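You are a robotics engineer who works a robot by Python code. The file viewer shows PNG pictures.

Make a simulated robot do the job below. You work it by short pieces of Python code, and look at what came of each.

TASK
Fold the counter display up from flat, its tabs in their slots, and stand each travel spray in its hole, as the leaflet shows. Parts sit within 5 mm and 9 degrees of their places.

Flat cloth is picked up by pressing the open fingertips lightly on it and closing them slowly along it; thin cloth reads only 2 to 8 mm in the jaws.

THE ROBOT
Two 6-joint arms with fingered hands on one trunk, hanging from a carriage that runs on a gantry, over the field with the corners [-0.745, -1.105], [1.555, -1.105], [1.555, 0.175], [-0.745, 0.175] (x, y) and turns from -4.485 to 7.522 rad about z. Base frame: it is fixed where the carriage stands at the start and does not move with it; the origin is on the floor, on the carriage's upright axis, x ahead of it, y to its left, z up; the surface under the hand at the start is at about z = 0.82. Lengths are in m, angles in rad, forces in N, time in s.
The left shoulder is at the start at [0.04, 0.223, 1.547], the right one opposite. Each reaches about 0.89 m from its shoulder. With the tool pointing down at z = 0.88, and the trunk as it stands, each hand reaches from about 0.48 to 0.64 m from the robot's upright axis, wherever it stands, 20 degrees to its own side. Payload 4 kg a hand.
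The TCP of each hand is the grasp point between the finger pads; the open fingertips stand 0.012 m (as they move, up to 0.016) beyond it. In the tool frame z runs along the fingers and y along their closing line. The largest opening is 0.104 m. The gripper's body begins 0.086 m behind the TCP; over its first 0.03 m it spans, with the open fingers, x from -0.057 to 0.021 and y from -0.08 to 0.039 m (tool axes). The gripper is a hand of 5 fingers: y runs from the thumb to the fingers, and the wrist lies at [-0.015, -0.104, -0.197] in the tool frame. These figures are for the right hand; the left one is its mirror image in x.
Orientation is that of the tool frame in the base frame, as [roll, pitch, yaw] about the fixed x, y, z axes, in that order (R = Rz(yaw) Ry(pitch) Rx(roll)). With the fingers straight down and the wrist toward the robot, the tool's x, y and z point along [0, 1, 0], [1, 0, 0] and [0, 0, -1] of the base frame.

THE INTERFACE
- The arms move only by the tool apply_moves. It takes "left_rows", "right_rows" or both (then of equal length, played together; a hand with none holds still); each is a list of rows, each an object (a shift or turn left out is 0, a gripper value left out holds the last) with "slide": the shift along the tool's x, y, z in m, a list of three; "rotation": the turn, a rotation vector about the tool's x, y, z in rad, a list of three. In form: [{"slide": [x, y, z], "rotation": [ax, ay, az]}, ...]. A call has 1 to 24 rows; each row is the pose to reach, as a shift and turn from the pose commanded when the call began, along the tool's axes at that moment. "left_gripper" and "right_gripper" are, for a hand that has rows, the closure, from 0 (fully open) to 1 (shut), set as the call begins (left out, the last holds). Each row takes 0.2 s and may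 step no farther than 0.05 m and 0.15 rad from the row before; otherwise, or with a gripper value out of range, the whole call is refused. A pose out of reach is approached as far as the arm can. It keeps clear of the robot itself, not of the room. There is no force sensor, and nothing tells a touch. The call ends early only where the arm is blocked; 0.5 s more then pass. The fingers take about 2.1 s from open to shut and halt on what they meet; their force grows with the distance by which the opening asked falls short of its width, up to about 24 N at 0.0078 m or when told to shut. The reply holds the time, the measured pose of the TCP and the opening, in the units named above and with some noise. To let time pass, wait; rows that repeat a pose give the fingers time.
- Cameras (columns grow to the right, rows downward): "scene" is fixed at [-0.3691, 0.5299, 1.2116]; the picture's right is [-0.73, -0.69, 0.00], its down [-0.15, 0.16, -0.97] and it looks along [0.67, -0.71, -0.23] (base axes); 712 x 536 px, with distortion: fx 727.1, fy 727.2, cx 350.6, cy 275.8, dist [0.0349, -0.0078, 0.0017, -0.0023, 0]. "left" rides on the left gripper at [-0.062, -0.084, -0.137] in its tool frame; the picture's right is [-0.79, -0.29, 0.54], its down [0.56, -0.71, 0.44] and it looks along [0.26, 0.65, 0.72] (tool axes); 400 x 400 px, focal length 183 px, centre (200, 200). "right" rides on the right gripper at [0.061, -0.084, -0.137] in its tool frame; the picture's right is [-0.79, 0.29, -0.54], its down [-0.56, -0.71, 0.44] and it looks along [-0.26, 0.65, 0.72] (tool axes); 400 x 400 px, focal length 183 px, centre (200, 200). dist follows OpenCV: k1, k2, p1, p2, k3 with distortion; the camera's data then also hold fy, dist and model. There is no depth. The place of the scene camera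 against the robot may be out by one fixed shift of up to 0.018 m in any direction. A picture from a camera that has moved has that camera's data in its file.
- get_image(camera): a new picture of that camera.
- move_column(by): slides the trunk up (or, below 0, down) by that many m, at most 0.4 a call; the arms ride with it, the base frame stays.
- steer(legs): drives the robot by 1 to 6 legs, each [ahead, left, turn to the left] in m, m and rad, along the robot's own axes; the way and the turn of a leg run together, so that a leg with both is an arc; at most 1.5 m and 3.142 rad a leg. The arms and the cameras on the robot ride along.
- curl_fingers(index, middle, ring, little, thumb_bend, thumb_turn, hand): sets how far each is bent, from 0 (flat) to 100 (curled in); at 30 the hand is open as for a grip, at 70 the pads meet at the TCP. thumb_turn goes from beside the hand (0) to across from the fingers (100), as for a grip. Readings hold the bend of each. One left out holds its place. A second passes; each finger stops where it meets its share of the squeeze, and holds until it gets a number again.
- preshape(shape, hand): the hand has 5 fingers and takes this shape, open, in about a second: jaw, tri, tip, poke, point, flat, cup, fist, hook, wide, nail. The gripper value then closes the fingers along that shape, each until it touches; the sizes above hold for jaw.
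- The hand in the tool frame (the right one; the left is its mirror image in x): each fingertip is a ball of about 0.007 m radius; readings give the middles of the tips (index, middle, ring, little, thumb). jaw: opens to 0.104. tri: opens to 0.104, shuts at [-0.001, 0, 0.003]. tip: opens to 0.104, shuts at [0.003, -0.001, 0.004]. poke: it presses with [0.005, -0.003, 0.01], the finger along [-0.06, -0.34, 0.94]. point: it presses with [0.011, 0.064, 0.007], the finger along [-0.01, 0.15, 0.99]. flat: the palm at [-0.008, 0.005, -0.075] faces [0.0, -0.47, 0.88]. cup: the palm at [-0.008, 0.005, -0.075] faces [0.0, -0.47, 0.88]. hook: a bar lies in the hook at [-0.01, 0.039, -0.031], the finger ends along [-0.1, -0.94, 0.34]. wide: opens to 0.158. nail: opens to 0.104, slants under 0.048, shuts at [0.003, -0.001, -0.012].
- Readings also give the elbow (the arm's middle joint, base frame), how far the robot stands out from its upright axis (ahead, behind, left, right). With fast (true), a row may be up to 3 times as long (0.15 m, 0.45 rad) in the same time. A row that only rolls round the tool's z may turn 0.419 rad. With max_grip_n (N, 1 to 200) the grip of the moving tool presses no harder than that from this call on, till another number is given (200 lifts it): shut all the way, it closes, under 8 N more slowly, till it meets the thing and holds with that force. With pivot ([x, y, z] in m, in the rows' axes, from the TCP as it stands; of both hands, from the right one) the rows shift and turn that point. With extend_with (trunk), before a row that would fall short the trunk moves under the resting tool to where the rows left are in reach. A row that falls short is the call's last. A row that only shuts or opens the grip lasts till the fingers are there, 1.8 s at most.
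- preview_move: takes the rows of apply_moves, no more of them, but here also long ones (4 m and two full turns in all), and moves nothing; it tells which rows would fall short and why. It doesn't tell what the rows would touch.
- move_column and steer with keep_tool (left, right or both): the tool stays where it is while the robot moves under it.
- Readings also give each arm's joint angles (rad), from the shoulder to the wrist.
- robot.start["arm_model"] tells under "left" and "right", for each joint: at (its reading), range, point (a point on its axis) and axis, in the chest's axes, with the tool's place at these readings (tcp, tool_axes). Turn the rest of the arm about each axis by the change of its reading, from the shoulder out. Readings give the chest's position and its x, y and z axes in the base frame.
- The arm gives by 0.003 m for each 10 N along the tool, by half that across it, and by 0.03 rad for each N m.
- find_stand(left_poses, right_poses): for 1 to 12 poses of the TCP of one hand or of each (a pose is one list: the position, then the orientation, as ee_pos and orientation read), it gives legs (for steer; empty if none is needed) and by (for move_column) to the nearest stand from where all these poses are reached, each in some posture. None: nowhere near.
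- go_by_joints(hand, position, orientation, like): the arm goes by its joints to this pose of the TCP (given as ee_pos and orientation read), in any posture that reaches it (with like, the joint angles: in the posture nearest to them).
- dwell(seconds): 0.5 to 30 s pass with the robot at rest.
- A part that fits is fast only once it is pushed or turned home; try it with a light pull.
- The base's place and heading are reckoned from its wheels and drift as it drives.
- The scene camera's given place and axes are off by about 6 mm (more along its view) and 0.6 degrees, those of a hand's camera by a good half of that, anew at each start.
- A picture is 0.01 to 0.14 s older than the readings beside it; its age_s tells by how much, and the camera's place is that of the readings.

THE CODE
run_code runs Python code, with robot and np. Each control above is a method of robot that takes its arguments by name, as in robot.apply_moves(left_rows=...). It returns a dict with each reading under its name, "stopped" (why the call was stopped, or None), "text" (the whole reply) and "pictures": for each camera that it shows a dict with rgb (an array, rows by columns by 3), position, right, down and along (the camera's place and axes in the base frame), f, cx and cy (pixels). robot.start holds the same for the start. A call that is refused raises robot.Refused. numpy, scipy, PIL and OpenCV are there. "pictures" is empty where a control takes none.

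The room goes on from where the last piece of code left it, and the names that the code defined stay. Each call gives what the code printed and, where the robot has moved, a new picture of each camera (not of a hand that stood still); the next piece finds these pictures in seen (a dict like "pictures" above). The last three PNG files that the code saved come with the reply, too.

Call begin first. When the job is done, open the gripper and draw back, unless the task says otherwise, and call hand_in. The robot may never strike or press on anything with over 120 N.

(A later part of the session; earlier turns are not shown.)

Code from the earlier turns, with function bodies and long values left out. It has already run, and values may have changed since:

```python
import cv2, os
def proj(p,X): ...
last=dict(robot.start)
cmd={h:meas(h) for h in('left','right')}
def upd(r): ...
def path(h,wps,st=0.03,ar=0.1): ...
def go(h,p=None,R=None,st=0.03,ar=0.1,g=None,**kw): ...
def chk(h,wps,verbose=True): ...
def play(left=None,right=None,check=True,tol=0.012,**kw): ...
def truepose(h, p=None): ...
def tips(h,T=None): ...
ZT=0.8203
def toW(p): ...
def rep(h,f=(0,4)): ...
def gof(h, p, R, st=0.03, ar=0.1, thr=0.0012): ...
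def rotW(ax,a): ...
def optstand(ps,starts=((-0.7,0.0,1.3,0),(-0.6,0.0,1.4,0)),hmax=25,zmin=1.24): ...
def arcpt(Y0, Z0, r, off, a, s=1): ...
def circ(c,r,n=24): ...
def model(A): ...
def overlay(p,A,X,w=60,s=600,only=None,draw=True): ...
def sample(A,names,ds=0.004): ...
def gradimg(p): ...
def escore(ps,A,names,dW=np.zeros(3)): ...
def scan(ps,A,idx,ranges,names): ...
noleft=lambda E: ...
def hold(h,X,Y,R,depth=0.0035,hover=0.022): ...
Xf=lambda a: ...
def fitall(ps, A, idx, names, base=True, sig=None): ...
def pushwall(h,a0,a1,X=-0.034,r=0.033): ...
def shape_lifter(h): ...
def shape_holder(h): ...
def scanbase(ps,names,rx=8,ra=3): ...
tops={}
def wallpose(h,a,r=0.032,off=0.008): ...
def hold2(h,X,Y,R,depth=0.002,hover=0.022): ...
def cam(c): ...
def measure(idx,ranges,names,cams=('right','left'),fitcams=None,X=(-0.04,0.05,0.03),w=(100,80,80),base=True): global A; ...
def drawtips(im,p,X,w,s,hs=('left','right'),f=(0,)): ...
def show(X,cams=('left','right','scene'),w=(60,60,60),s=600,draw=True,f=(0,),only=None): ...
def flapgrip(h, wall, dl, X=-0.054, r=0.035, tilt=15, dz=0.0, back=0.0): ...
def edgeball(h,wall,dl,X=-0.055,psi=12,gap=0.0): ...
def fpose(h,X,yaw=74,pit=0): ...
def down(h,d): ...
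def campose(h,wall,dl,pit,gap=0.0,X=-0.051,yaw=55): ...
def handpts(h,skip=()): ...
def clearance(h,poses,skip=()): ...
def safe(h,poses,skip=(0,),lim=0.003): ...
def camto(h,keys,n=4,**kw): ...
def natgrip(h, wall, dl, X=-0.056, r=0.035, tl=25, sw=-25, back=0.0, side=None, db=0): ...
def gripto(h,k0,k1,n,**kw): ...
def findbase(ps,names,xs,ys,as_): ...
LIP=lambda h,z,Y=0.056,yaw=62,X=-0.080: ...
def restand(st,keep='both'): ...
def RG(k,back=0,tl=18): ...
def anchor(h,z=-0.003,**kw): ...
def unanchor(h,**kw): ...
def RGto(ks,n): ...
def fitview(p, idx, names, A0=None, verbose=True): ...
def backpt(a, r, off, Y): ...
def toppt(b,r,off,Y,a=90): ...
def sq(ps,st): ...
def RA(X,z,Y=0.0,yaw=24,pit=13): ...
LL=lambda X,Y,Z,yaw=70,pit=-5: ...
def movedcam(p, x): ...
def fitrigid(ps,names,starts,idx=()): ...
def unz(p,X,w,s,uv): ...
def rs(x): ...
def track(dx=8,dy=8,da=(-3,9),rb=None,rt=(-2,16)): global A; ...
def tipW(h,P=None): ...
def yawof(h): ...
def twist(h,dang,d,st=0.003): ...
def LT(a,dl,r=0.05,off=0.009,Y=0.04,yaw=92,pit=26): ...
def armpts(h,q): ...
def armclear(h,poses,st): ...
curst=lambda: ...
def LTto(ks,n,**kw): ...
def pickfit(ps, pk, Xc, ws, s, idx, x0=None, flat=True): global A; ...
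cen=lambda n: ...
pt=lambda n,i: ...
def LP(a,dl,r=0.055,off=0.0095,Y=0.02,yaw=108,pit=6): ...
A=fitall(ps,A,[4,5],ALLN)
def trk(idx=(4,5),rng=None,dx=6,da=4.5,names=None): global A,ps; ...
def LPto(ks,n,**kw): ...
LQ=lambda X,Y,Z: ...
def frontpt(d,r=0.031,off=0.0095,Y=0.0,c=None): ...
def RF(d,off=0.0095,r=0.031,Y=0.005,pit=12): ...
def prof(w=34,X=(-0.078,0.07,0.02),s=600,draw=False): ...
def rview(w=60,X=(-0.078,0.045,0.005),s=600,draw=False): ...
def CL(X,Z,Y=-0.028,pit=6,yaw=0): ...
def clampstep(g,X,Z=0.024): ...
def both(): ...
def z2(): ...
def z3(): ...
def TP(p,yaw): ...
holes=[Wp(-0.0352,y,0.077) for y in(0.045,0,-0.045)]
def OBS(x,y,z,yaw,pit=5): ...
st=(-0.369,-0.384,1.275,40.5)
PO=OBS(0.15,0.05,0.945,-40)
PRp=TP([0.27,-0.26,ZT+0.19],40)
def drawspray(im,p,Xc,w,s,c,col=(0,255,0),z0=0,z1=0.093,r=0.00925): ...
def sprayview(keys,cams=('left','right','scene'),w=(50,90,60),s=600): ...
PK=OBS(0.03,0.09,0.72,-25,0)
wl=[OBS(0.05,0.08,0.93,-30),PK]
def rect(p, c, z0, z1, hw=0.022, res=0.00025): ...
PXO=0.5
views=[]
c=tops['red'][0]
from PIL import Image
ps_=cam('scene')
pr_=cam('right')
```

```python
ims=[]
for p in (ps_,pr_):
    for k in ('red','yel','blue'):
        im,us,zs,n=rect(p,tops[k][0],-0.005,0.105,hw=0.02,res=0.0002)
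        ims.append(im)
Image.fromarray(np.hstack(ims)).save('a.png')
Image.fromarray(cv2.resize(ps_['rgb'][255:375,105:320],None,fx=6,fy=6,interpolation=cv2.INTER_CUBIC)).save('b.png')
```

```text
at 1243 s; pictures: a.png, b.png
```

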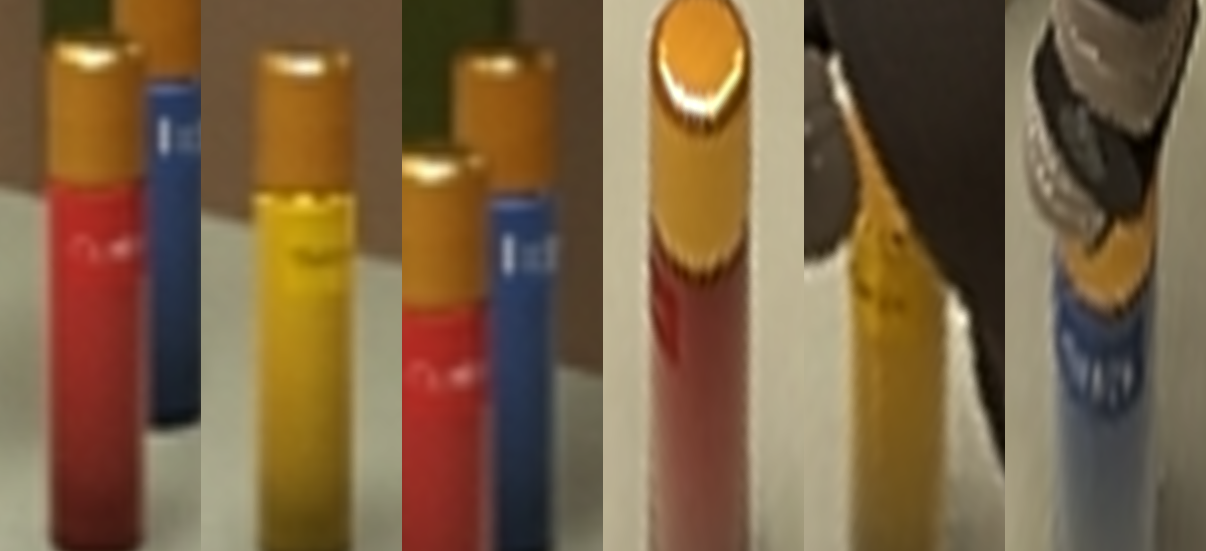

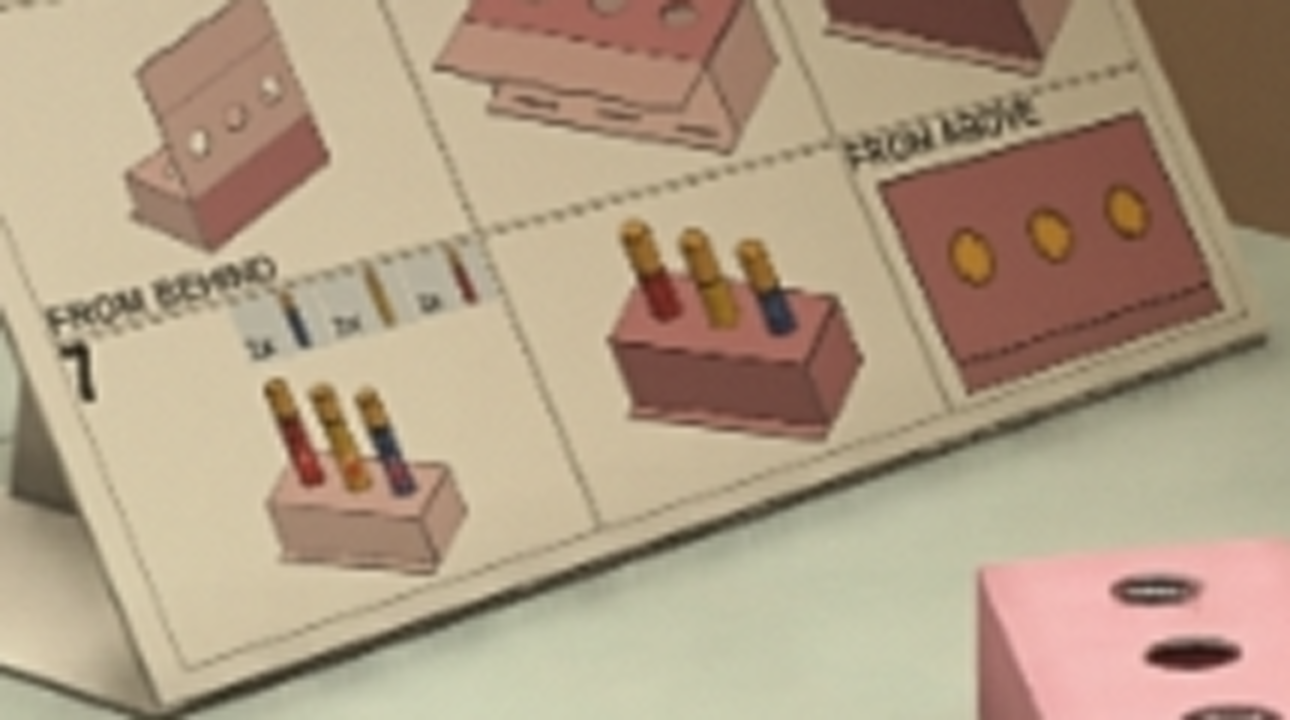

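```python
def unwrap(p,c,z0=0.035,z1=0.07,r=0.0095,res=0.0002,a0=60,a1=300):
    th=np.radians(np.arange(a0,a1+.1,1.0));zs=np.arange(z1,z0-1e-9,-res)
    X=np.zeros((len(zs),len(th),3));X[...,0]=c[0]+r*np.cos(th);X[...,1]=c[1]+r*np.sin(th);X[...,2]=ZT+zs[:,None]
    uv=proj(p,X.reshape(-1,3)).reshape(len(zs),len(th),2).astype(np.float32)
    im=cv2.remap(p['rgb'],uv[...,0]-PXO,uv[...,1]-PXO,cv2.INTER_CUBIC)
    v=np.array(p['position'][:2])-np.array(c[:2]);v/=np.linalg.norm(v)
    im[:,(np.cos(th)*v[0]+np.sin(th)*v[1])<0.1]=0
    im=cv2.resize(im,None,fx=3,fy=1.5,interpolation=cv2.INTER_CUBIC)
    for a in range(a0,a1+1,30):
        x=int((a-a0+.5)*3);cv2.line(im,(x,0),(x,12),(0,255,0),1);cv2.putText(im,str(a),(x+2,24),0,0.45,(0,255,0),1)
    return im
for k in tops:
    for yaw in (-30,-15,0,15,30):
        c=tops[k][0];print(k,yaw,end=' ');chk('right',[TP([c[0],c[1],ZT+0.135],yaw),TP([c[0],c[1],ZT+0.075],yaw),TP([c[0],c[1],ZT+0.16],yaw)])
for h_ in holes:
    for yaw in (57,70,85):
        print(h_,yaw,end=' ');chk('right',[TP([h_[0],h_[1],ZT+0.16],yaw),TP([h_[0],h_[1],ZT+0.075],yaw)])
```

```text
red -30 right ok min margin 0.26 [ 0.69  0.15  0.    1.36 -0.47 -1.74  1.  ]
red -15 right ok min margin 0.33 [ 0.63  0.2   0.    1.48 -0.33 -1.68  0.78]
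red 0 right ok min margin 0.38 [ 0.58  0.26  0.    1.57 -0.14 -1.63  0.58]
red 15 right ok min margin 0.43 [ 0.55  0.34  0.    1.63  0.08 -1.58  0.38]
red 30 right ok min margin 0.47 [ 0.53  0.43  0.    1.65  0.31 -1.54  0.19]
yel -30 right ok min margin 0.04 [ 1.    0.25  0.    0.75 -0.42 -1.42  1.04]
yel -15 right ok min margin 0.18 [ 0.91  0.29  0.    0.92 -0.27 -1.38  0.77]
yel 0 right ok min margin 0.25 [ 0.86  0.34  0.    1.03 -0.09 -1.34  0.51]
yel 15 right ok min margin 0.29 [ 0.84  0.39  0.    1.08  0.12 -1.32  0.24]
yel 30 right ok min margin 0.28 [ 0.84  0.44  0.    1.08  0.34 -1.31 -0.03]
blue -30 right ok min margin 0.32 [ 0.68  0.34  0.    1.32 -0.29 -1.69  0.97]
blue -15 right ok min margin 0.39 [ 0.61  0.4   0.    1.43 -0.13 -1.62  0.77]
blue 0 right ok min margin 0.46 [ 0.56  0.48  0.    1.51  0.08 -1.55  0.58]
blue 15 right ok min margin 0.52 [ 0.52  0.56  0.    1.55  0.3  -1.48  0.38]
blue 30 right ok min margin 0.58 [ 0.51  0.64  0.    1.55  0.53 -1.43  0.15]
[ 0.2707 -0.0821  0.8973] 57 right ok min margin 0.17 [ 0.68 -0.12  0.    1.23  0.05 -1.29 -0.24]
[ 0.2707 -0.0821  0.8973] 70 right ok min margin 0.22 [ 0.71 -0.07  0.    1.2   0.23 -1.34 -0.47]
[ 0.2707 -0.0821  0.8973] 85 right ok min margin 0.27 [ 0.78 -0.02  0.    1.11  0.42 -1.41 -0.73]
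[ 0.3089 -0.1059  0.8973] 57 right ok min margin 0.27 [ 0.72 -0.03  0.    1.16  0.15 -1.26 -0.27]
[ 0.3089 -0.1059  0.8973] 70 right ok min margin 0.32 [ 0.77  0.02  0.    1.11  0.33 -1.31 -0.51]
[ 0.3089 -0.1059  0.8973] 85 right ok min margin 0.32 [ 0.85  0.06  0.    0.98  0.5  -1.37 -0.79]
[ 0.3471 -0.1296  0.8973] 57 right ok min margin 0.36 [ 0.78  0.06  0.    1.06  0.24 -1.23 -0.32]
[ 0.3471 -0.1296  0.8973] 70 right ok min margin 0.32 [ 0.84  0.1   0.    0.98  0.41 -1.27 -0.58]
[ 0.3471 -0.1296  0.8973] 85 right ok min margin 0.21 [ 0.95  0.13  0.    0.8   0.57 -1.32 -0.88]
at 1243 s; pictures: none, as the robot has not moved
```

```python
c=tops['red'][0]
gof('right',*TP([c[0],c[1],ZT+0.125],15))
p=cam('right');s_=cam('scene')
Image.fromarray(np.vstack([unwrap(p,c),unwrap(s_,c)])).save('a.png')
Image.fromarray(np.hstack([rect(q,c,-0.005,0.14,hw=0.045,res=0.00025)[0] for q in(p,s_)])).save('b.png')
rep('right',(0,1,4))
```

```text
right err [-1.3 -2.3 -0.9] rot [-3.  2. -3.] tipsW [[-161.2, -185.3, 122.9], [-174.2, -198.3, 123.1], [-209.1, -152.7, 123.8]] [54.0, 54.0, 95.0, 96.0, 54.0, 100.0] 0.0418
at 1246 s; pictures: scene, right, a.png, b.png
```

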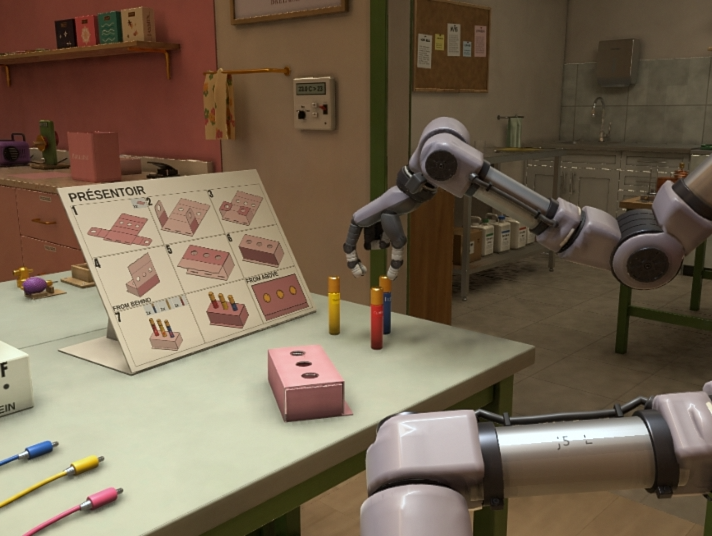

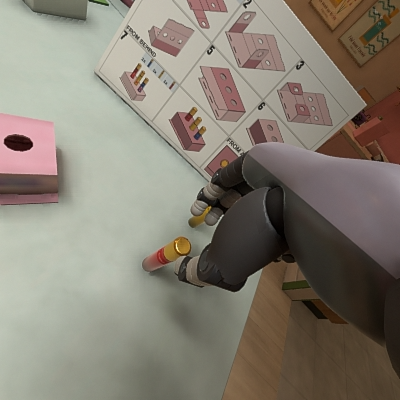

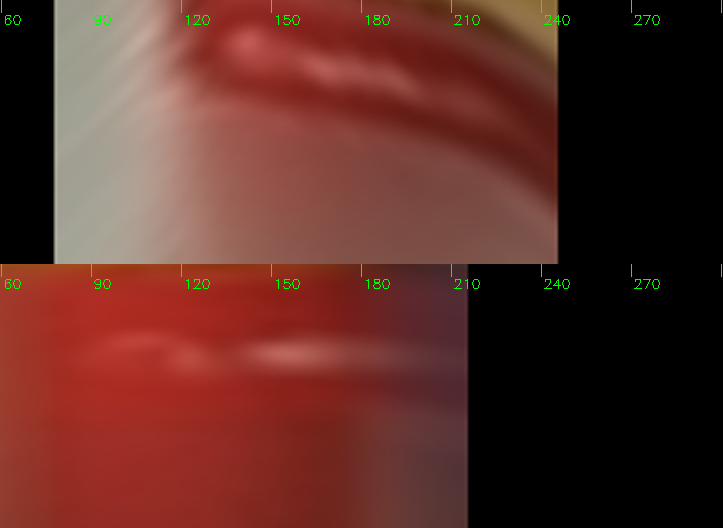

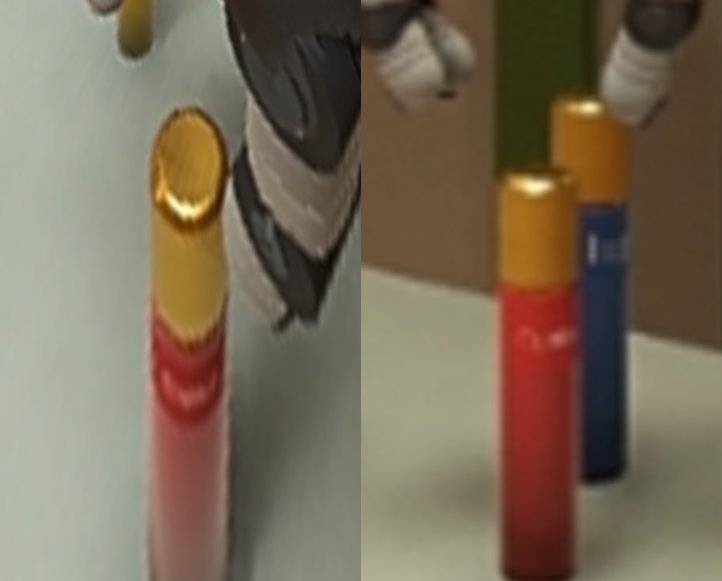

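```python
def latoff(p,c,z0=0.012,z1=0.04,hw=0.02,ret=False):
    # lateral offset and width of an upright cylinder from its two outline edges
    im,us,zs,n=rect(p,c,z0,z1,hw=hw,res=0.00025)
    lab=cv2.GaussianBlur(cv2.cvtColor(im,cv2.COLOR_RGB2LAB).astype(np.float32),(0,0),1.5)
    g=np.linalg.norm(np.gradient(lab.mean(0),axis=0),axis=1)
    best=None
    for w in range(68,86):
        s=np.sqrt(g[:-w]*g[w:]);i=s.argmax()
        if best is None or s[i]>best[0]: best=(s[i],i,w)
    _,i,w=best
    def cen(j):
        a=np.arange(max(j-5,0),min(j+6,len(g)));ww=np.maximum(g[a]-0.5*g[j],0);return (us[a]*ww).sum()/ww.sum()
    a,b=cen(i),cen(i+w)
    return (a+b)/2,b-a,n
obs=[]
ims=[]
for yaw in (15,75,45,-30,-10):
    go('right',*TP([c[0],c[1],ZT+0.125],yaw))
    p=cam('right');o=latoff(p,c);obs.append((yaw,o,p));print(yaw,round(o[0]*1000,1),round(o[1]*1000,1),o[2].round(2),((truepose('right')[0]-cmd['right'][0])*1000).round(1))
    ims.append(rect(p,c,-0.015,0.115,hw=0.02)[0])
Image.fromarray(np.hstack(ims)).save('a.png')
M=np.array([[o[2][0],o[2][1],1] for _,o,_ in obs]);y=np.array([o[0] for _,o,_ in obs])
sol=np.linalg.lstsq(M,y,rcond=None)[0];print(sol*1000,(M@sol-y)*1000)
```

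```text
15 2.7 18.6 [-0.31 -0.95  0.  ] [ 1.2 -2.4 -0.9]
75 -0.1 19.6 [ 0.65 -0.76  0.  ] [-0.1 -1.9  2.1]
45 0.5 16.9 [ 0.19 -0.98  0.  ] [ 0.5 -1.5  0.3]
-30 1.1 17.7 [-0.9  -0.43  0.  ] [ 0.9 -1.6  1.8]
-10 1.5 18.5 [-0.7  -0.71  0.  ] [ 0.4 -1.5  2. ]
[-1.7222 -3.6508 -2.0434] [-0.767  -0.2518  0.716  -0.0015  0.3043]
at 1255 s; pictures: scene, right, a.png
```

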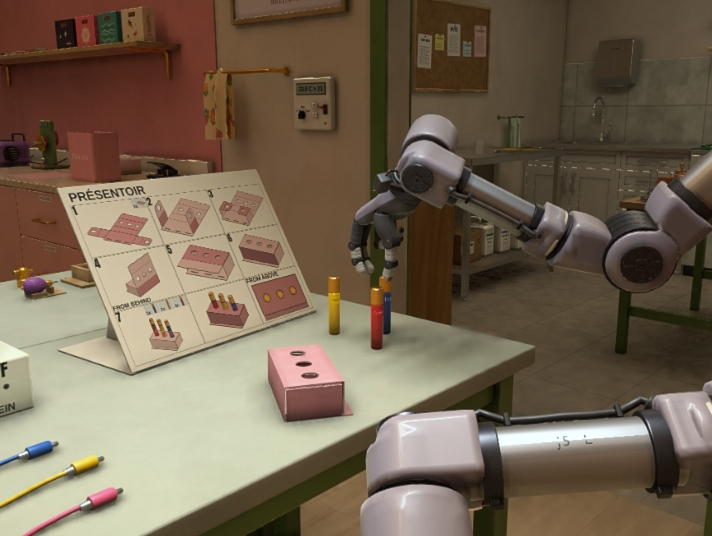

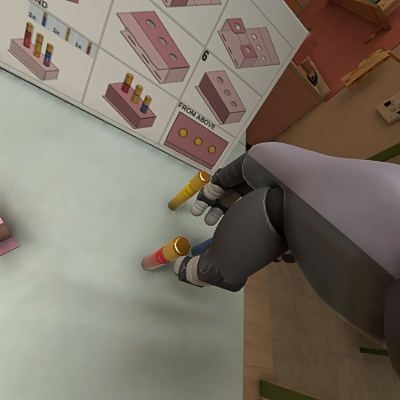

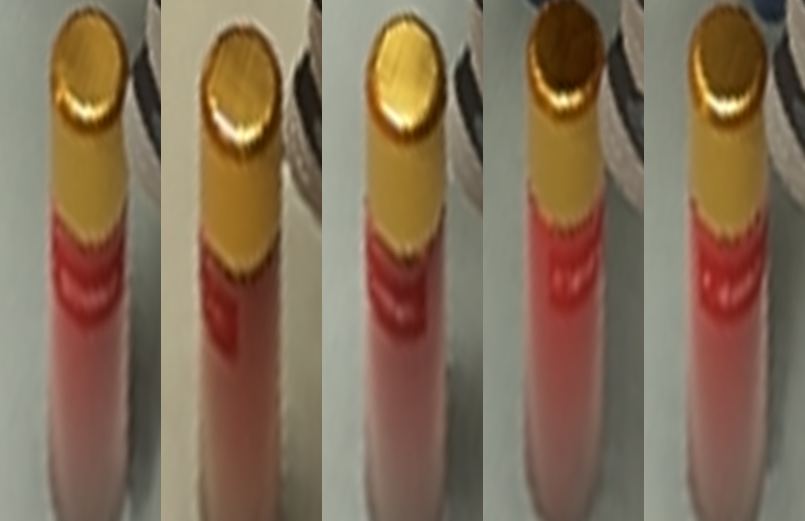

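```python
SP={'red':np.array([0.3704-0.0015,-0.3257-0.0033])}
c=np.r_[SP['red'],ZT+0.094]
gof('right',*TP([c[0],c[1],ZT+0.115],-15))
gof('right',*TP([c[0],c[1],ZT+0.077],-15),st=0.012)
def gripview(c,hw=0.045):
    p=cam('right');s_=cam('scene');T=truepose('right',None);tp=tips('right',T)
    out=[]
    for q in(p,s_):
        im,us,zs,n=rect(q,c,-0.015,0.135,hw=hw,res=0.00025);im=im.copy()
        o=np.array(q['position']);v=np.array([-n[1],n[0],0])
        for i in(0,1,4):
            d=tp[i]-o;t=((np.r_[c[:2],0]-o)@v)/(d@v);X=o+t*d
            cv2.circle(im,(int(((X-np.r_[c[:2],0])@n+hw)/0.00025),int((0.135-(X[2]-ZT))/0.00025)),int(0.007*t/0.00025),(0,255,0),1)
        cv2.line(im,(int(hw/0.00025),0),(int(hw/0.00025),600),(0,255,255),1)
        out.append(im)
    print('tips-c',((tp[[0,1,4]]-np.r_[c[:2],ZT])@T[1]*1000).round(1).tolist(),last['right_grip_width'],last['right_bend'])
    return np.hstack(out)
Image.fromarray(gripview(c)).save('a.png')
```

```text
tips-c [[9.9, 29.9, -76.7], [-8.4, 29.0, -77.0], [2.0, -27.5, -77.8]] 0.0418 [54.0, 54.0, 95.0, 96.0, 54.0, 100.0]
at 1258 s; pictures: scene, right, a.png
```

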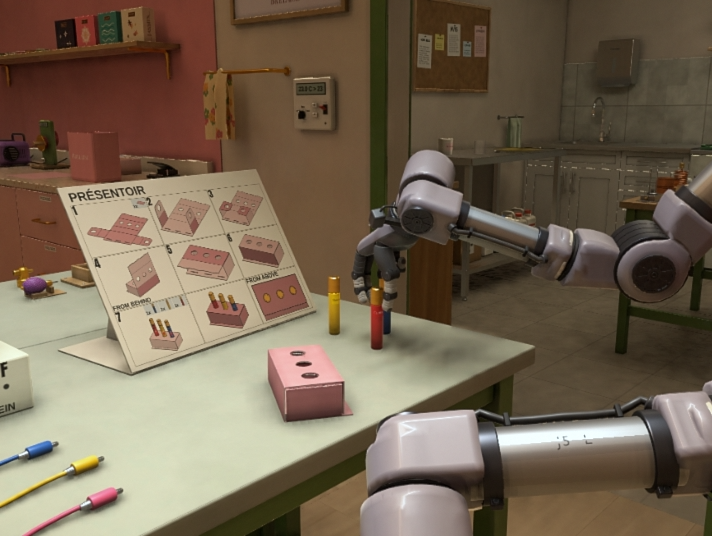

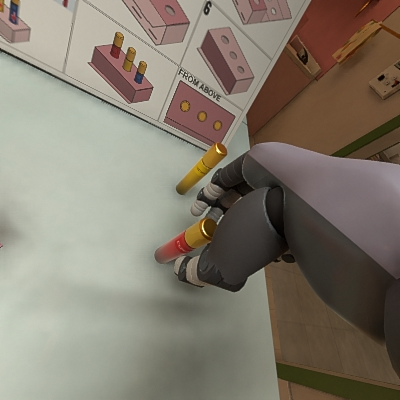

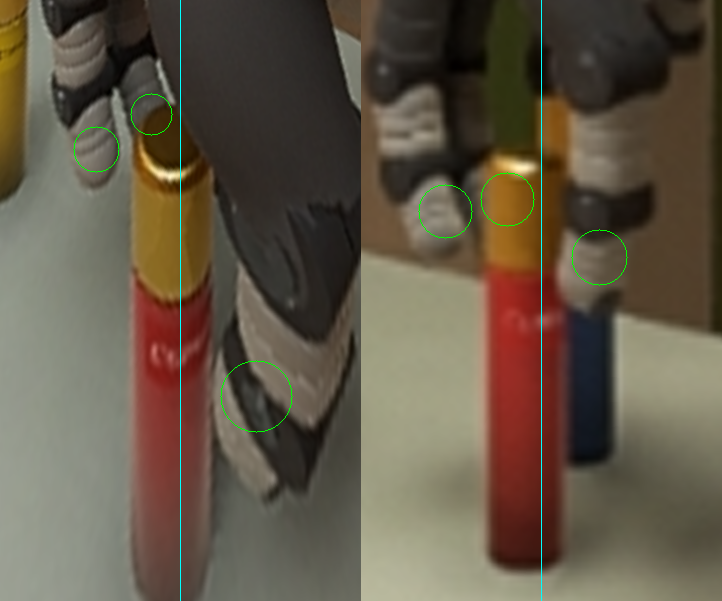

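```python
r=play(right=[cmd['right']]*3,right_gripper=1.0,max_grip_n=6)
r=upd(robot.dwell(seconds=1.0))
Image.fromarray(gripview(c)).save('a.png');rep('right',(0,1,4))
```

```text
tips-c [[7.1, 12.9, -76.8], [-9.0, 12.8, -76.8], [3.2, -15.5, -77.5]] 0.0106 [66.0, 67.0, 100.0, 100.0, 64.0, 100.0]
right err [ 0.5 -0.6  1. ] rot [-7.  3.  1.] tipsW [[-180.7, -181.1, 77.0], [-196.1, -185.9, 76.9], [-193.0, -155.2, 77.4]] [66.0, 67.0, 100.0, 100.0, 64.0, 100.0] 0.0106
at 1261 s; pictures: scene, right, a.png
```

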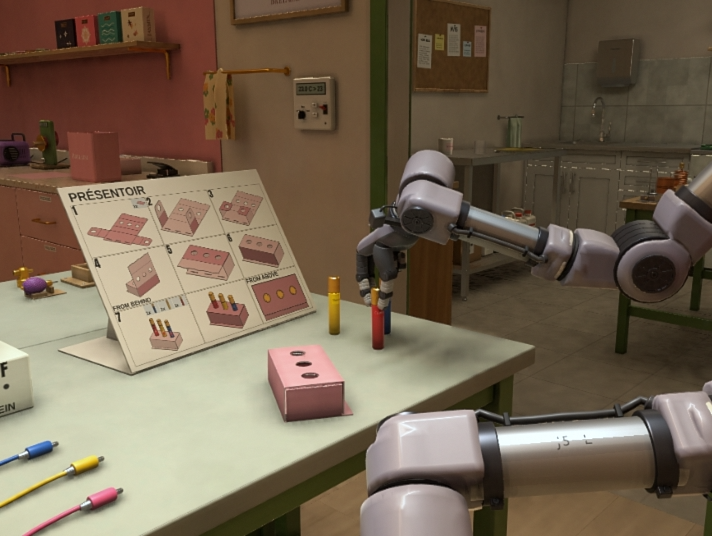

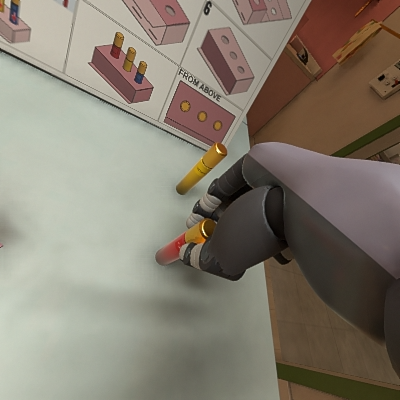

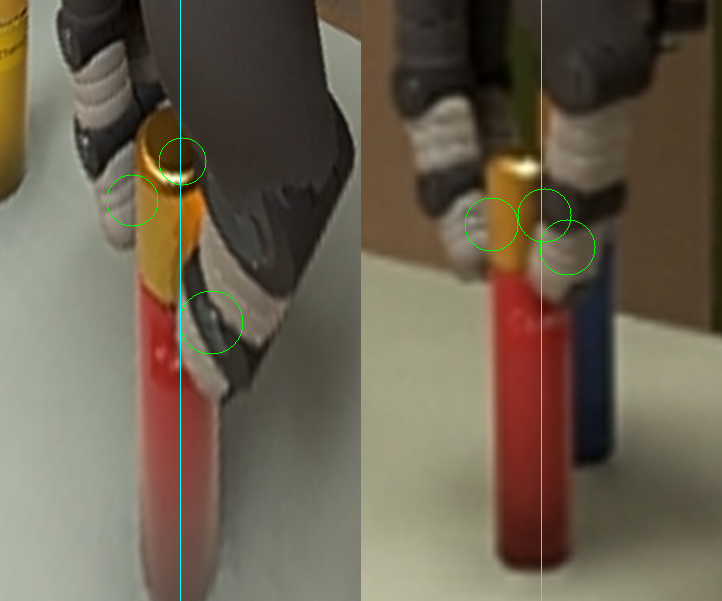

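```python
p0,R0=cmd['right']
go('right',p0+[0,0,0.02],st=0.007,max_grip_n=9)
a=gripview(c)
Image.fromarray(a).save('a.png');rep('right',(0,1,4))
```

```text
tips-c [[6.6, 12.0, -97.7], [-10.7, 11.7, -97.1], [-0.5, -15.8, -98.2]] 0.0121 [66.0, 67.0, 100.0, 100.0, 64.0, 100.0]
right err [-1.5 -0.1  1.3] rot [-6.  4.  2.] tipsW [[-181.5, -180.4, 97.8], [-198.1, -185.4, 97.1], [-196.7, -156.1, 98.1]] [66.0, 67.0, 100.0, 100.0, 64.0, 100.0] 0.0121
at 1262 s; pictures: scene, right, a.png
```

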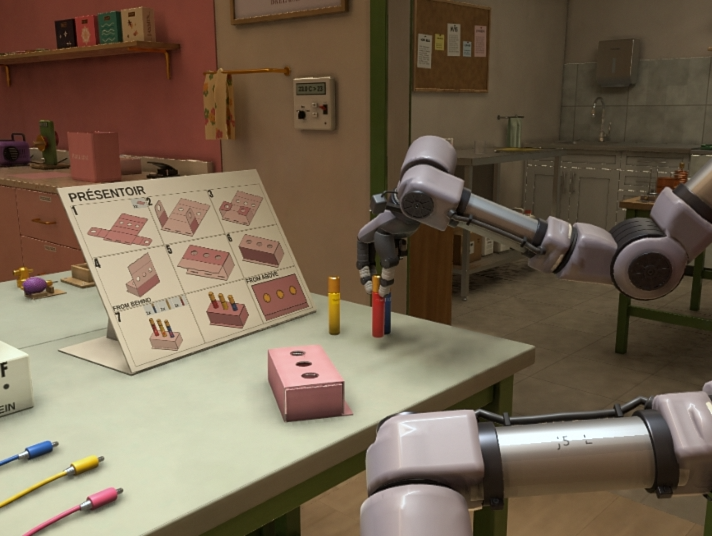

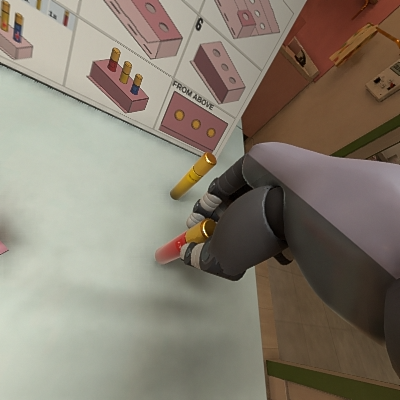

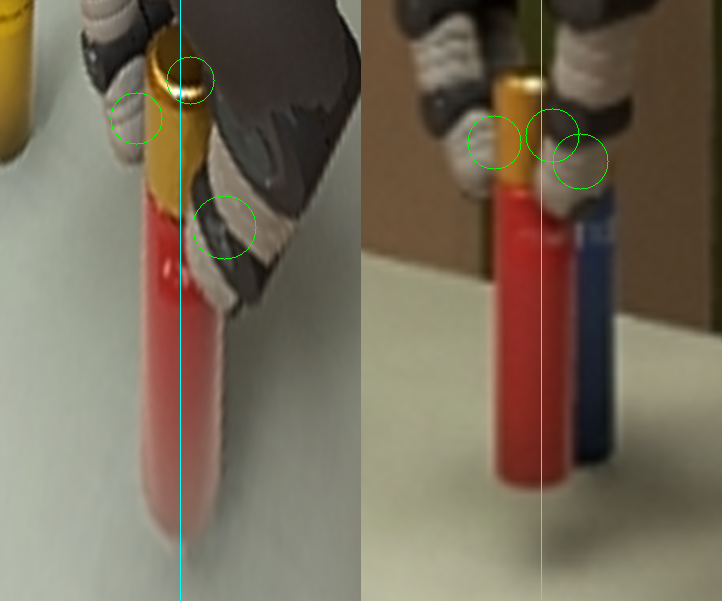

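```python
hR=holes[0].copy()
ps=path('right',[TP([c[0],c[1],ZT+0.18],-15),TP([hR[0],hR[1],ZT+0.18],69)],st=0.02,ar=0.08)
play(right=ps)
gof('right',*TP([hR[0],hR[1],ZT+0.145],69),st=0.012)
Image.fromarray(gripview(hR)).save('a.png');rep('right',(0,1,4))
Image.fromarray(show(np.array([-0.035,0.02,0.047]),cams=('right','scene'),w=(80,70),s=700,f=())).save('b.png')
```

```text
tips-c [[8.5, 11.8, -144.4], [-8.2, 11.5, -144.1], [2.1, -15.4, -145.1]] 0.0122 [66.0, 67.0, 100.0, 100.0, 64.0, 100.0]
right err [-0.2  1.   0. ] rot [-0. -2.  0.] tipsW [[-26.3, 55.4, 144.4], [-23.2, 39.0, 144.2], [-51.7, 43.7, 145.1]] [66.0, 67.0, 100.0, 100.0, 64.0, 100.0] 0.0122
at 1269 s; pictures: scene, right, a.png, b.png
```

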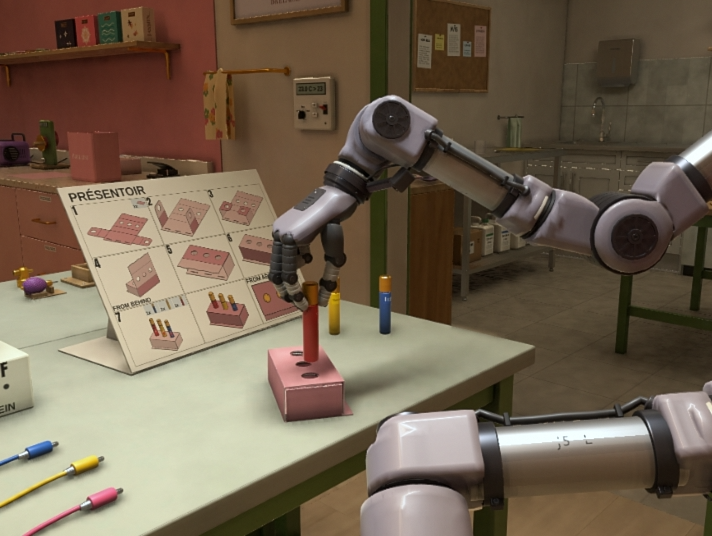

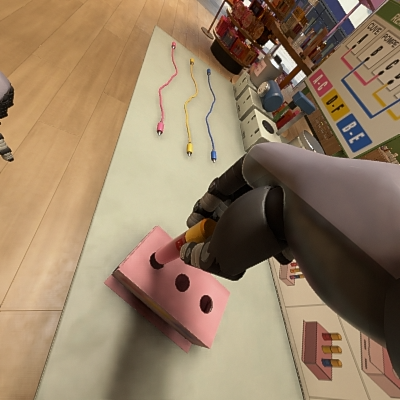

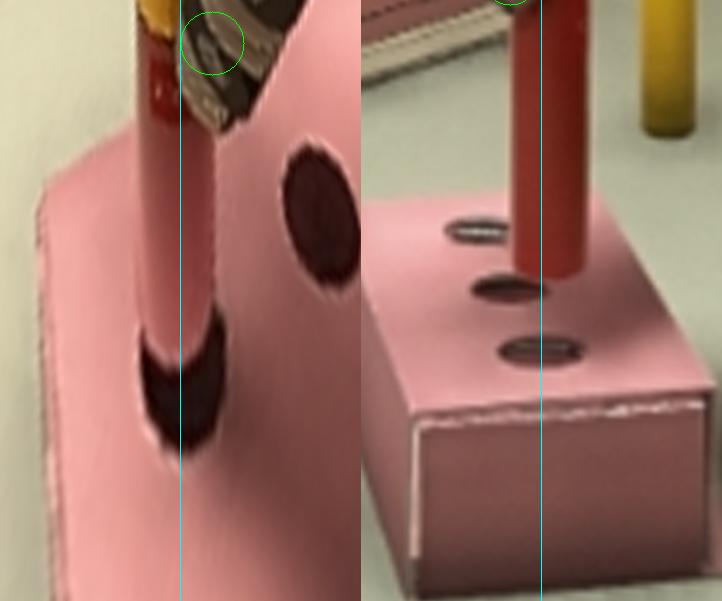

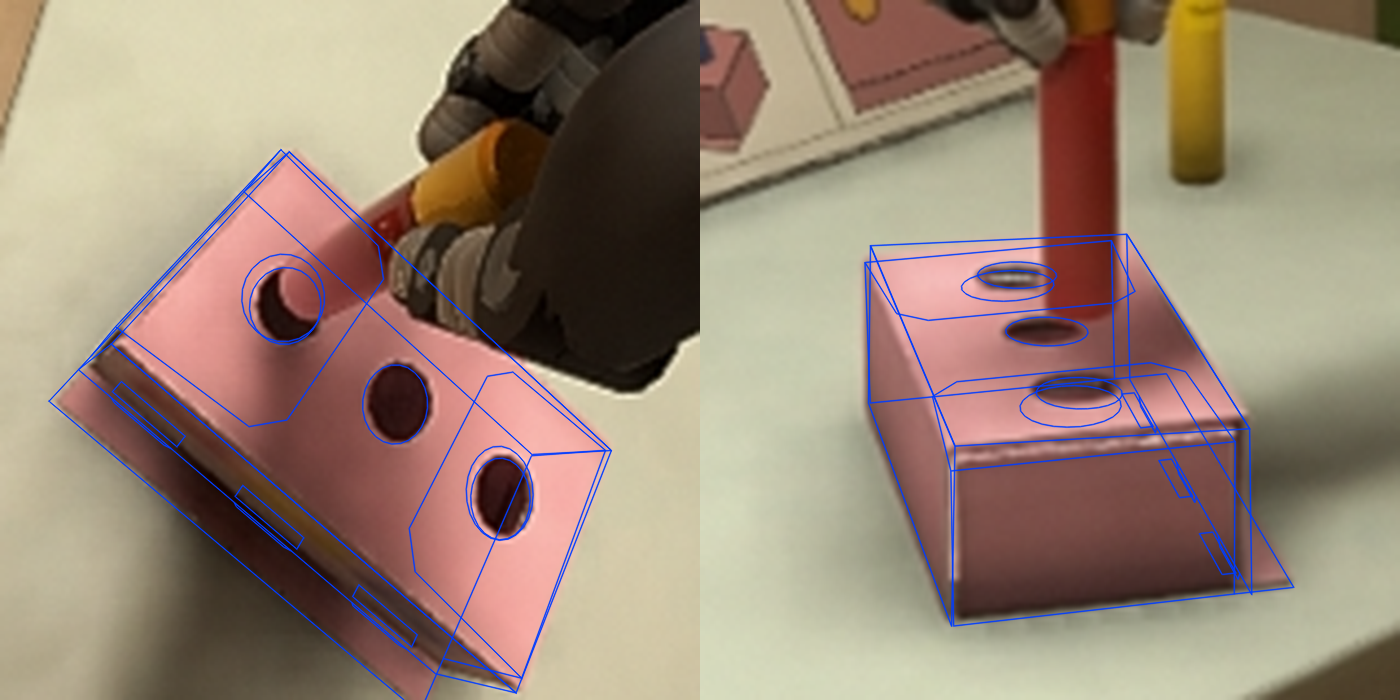

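```python
def nudge(d,h='right',st=0.005,it=2,thr=0.0005):
    # move the true tool pose by d, taking out the standing error
    T=truepose(h);goal=T[0]+np.array(d);R=cmd[h][1]
    go(h,cmd[h][0]+np.array(d),R,st=st)
    for _ in range(it):
        e=goal-truepose(h)[0]
        if np.linalg.norm(e[:2])<thr: break
        e[2]=0;go(h,cmd[h][0]+0.8*e,R)
    print('left over',((truepose(h)[0]-goal)*1000).round(1))
def holeview(c,z0=0.025,z1=0.095,hw=0.022,res=0.0001,cams=('right','scene')):
    out=[];global NS
    NS=[]
    for k in cams:
        q=cam(k);im,us,zs,n=rect(q,c,z0,z1,hw=hw,res=res);im=im.copy();NS.append(n[:2])
        for u in np.arange(-0.02,0.0201,0.005):
            x=int(round((u+hw)/res));cv2.line(im,(x,0),(x,14),(0,255,255),1);cv2.line(im,(x,im.shape[0]-14),(x,im.shape[0]),(0,255,255),1)
        out.append(im)
    return np.hstack(out)
def solve(a,b): return np.linalg.solve(np.array(NS[:2]),np.array([a,b]))
nudge([0.0031,0,-0.016])
Image.fromarray(holeview(hR)).save('a.png');rep('right',(0,1,4))
```

```text
left over [-0.6 -1.5  1.1]
right err [-0.9  1.5  1.2] rot [ 0. -3.  1.] tipsW [[-26.3, 52.5, 129.5], [-23.2, 36.1, 129.3], [-51.6, 40.8, 130.3]] [66.0, 67.0, 100.0, 100.0, 64.0, 100.0] 0.0122
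at 1271 s; pictures: scene, right, a.png
```

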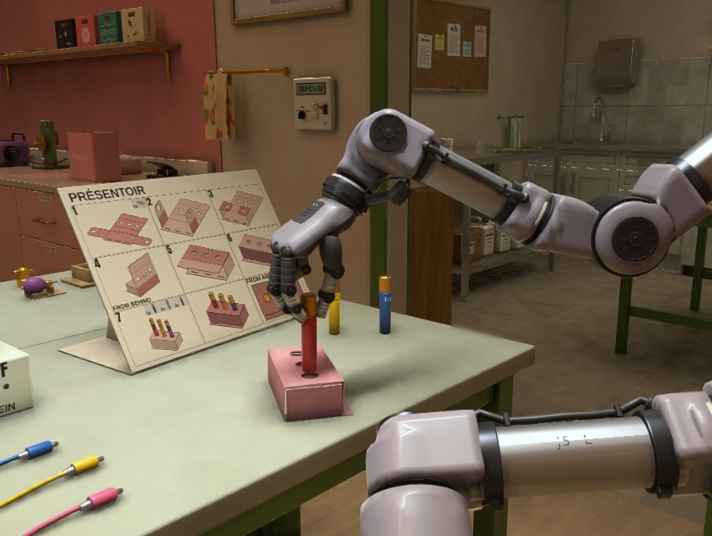

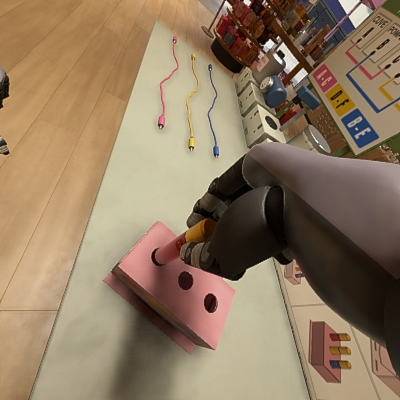

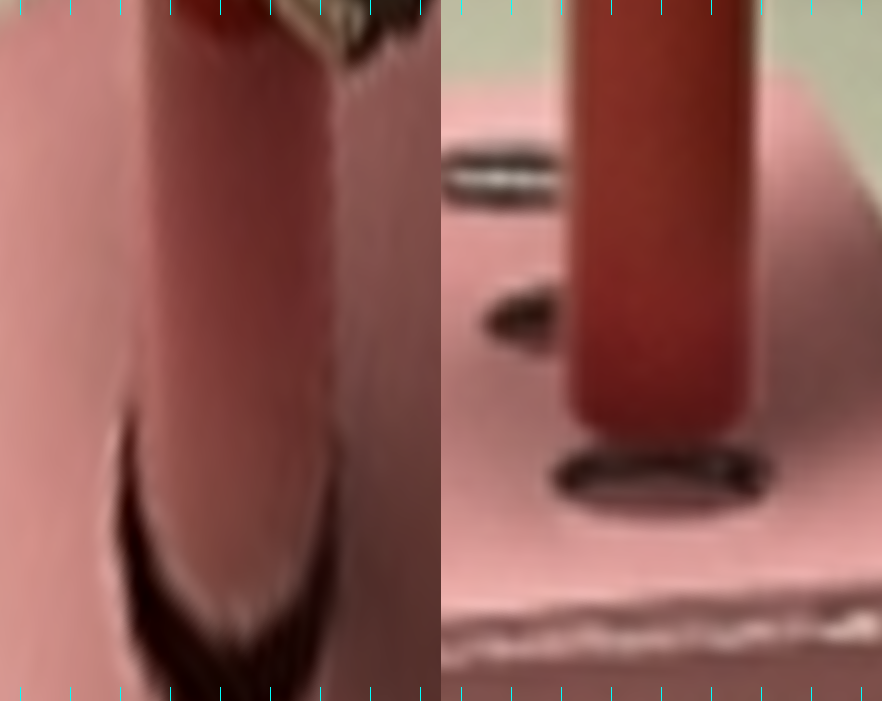

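```python
G=truepose('right')[0].copy();G[:2]-=solve(0.0005,-0.00015)
def down(dz,step=0.003,gain=0.5):
    n=int(round(dz/step))
    for i in range(n):
        e=G-truepose('right')[0];e[2]=0
        e=np.clip(gain*e,-0.0007,0.0007)
        go('right',cmd['right'][0]+e-[0,0,dz/n])
        T=truepose('right');print(((T[0]-G)*1000).round(1)[:2],'z',round((T[0][2]-ZT)*1000,1),'ez',round((T[0][2]-cmd['right'][0][2])*1000,1))
down(0.009)
Image.fromarray(holeview(hR)).save('a.png');rep('right',(0,1,4))
```

```text
[0.5 0.2] z 131.7 ez 2.7
[ 0.1 -0.8] z 127.6 ez 1.6
[1.1 0.7] z 125.3 ez 2.3
right err [0.2 0.9 2.3] rot [ 2. -3.  0.] tipsW [[-25.1, 52.5, 121.7], [-22.0, 36.1, 121.4], [-50.5, 40.8, 122.5]] [66.0, 67.0, 100.0, 100.0, 64.0, 100.0] 0.0122
at 1272 s; pictures: scene, right, a.png
```

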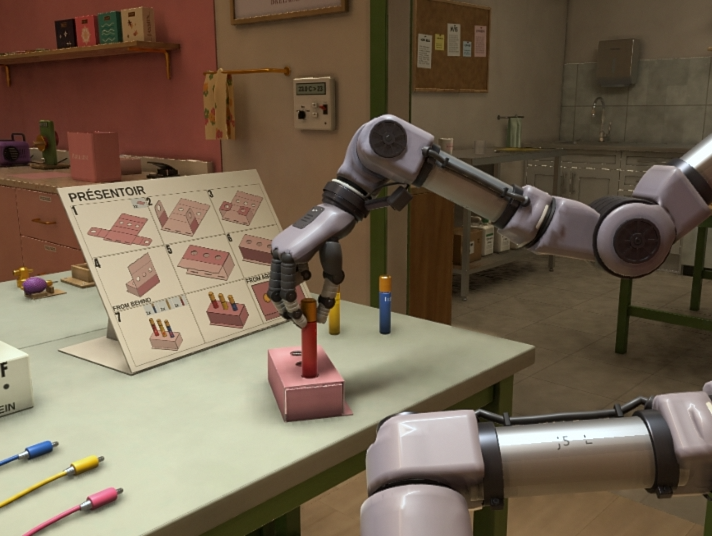

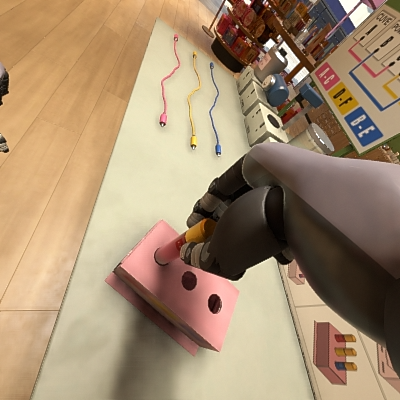

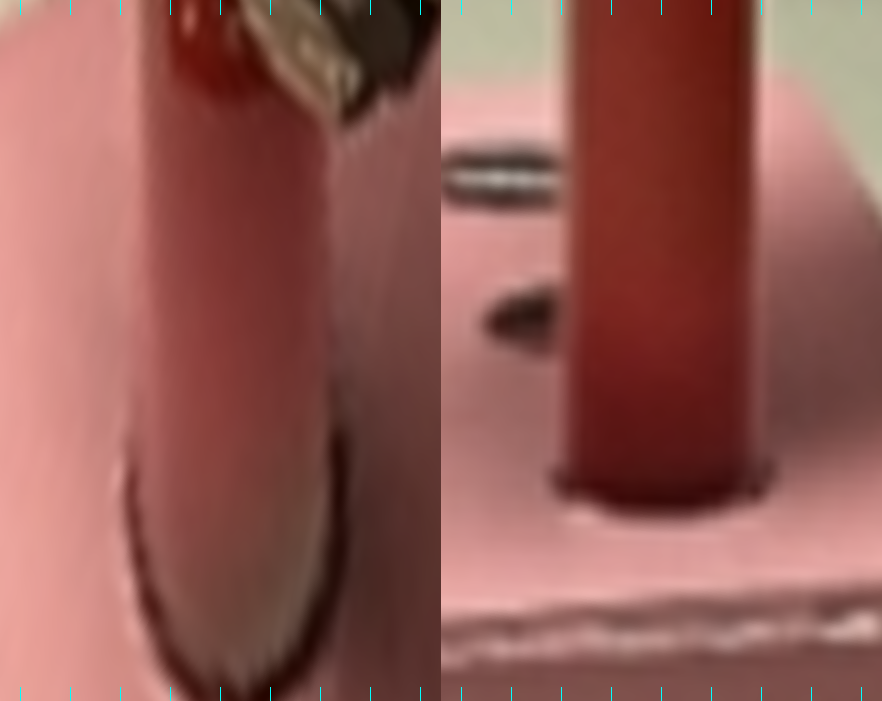

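```python
G=G+np.array([0.0006,0.0003,0])
down(0.012)
Image.fromarray(holeview(hR,z0=0.0,z1=0.12,hw=0.04,res=0.00017)).save('a.png');rep('right',(0,1,4))
```

```text
[-1.2 -0. ] z 121.4 ez 1.4
[-2.1 -0.5] z 118.7 ez 1.7
[ 1.1 -1.3] z 116.3 ez 2.3
[-1.6 -0.2] z 113.5 ez 2.5
right err [-2.3  2.3  2.5] rot [ 2. -3. -1.] tipsW [[-26.8, 54.0, 109.9], [-23.7, 37.6, 109.6], [-52.1, 42.2, 110.6]] [66.0, 67.0, 100.0, 100.0, 64.0, 100.0] 0.0122
at 1275 s; pictures: scene, right, a.png
```

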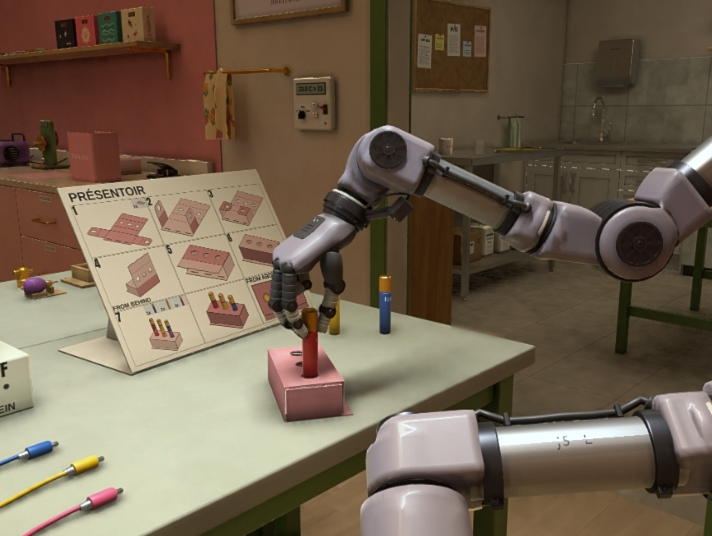

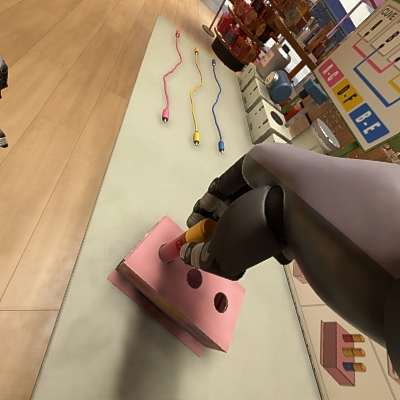

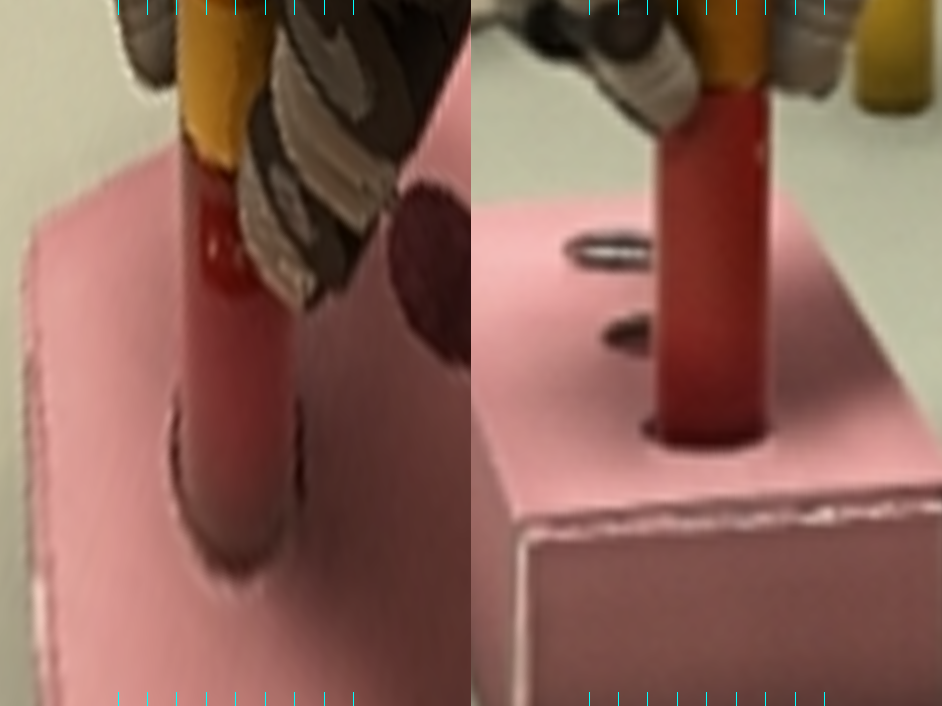

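```python
G=G+np.array([0.0003,0.0003,0])
down(0.029,step=0.005)
Image.fromarray(holeview(hR,z0=0.0,z1=0.12,hw=0.04,res=0.00017)).save('a.png');rep('right',(0,1,4))
```

```text
[-1.5  0.6] z 108.0 ez 1.9
[1.5 0.1] z 102.4 ez 1.1
right off by [-0.0003 -0.0021  0.0036] 0.003
[ 0.9 -0.6] z 98.7 ez 2.2
[ 1.  -0.1] z 93.1 ez 1.5
[-0.4 -1. ] z 88.7 ez 1.9
right off by [-0.0032 -0.0005  0.0026] 0.004
[-1.3  0.9] z 83.5 ez 1.5
right err [-1.4  2.1  1.5] rot [ 1. -1.  0.] tipsW [[-25.7, 54.0, 78.2], [-22.2, 37.8, 79.6], [-51.7, 43.1, 80.8]] [65.0, 67.0, 100.0, 100.0, 64.0, 100.0] 0.0098
at 1278 s; pictures: scene, right, a.png
```

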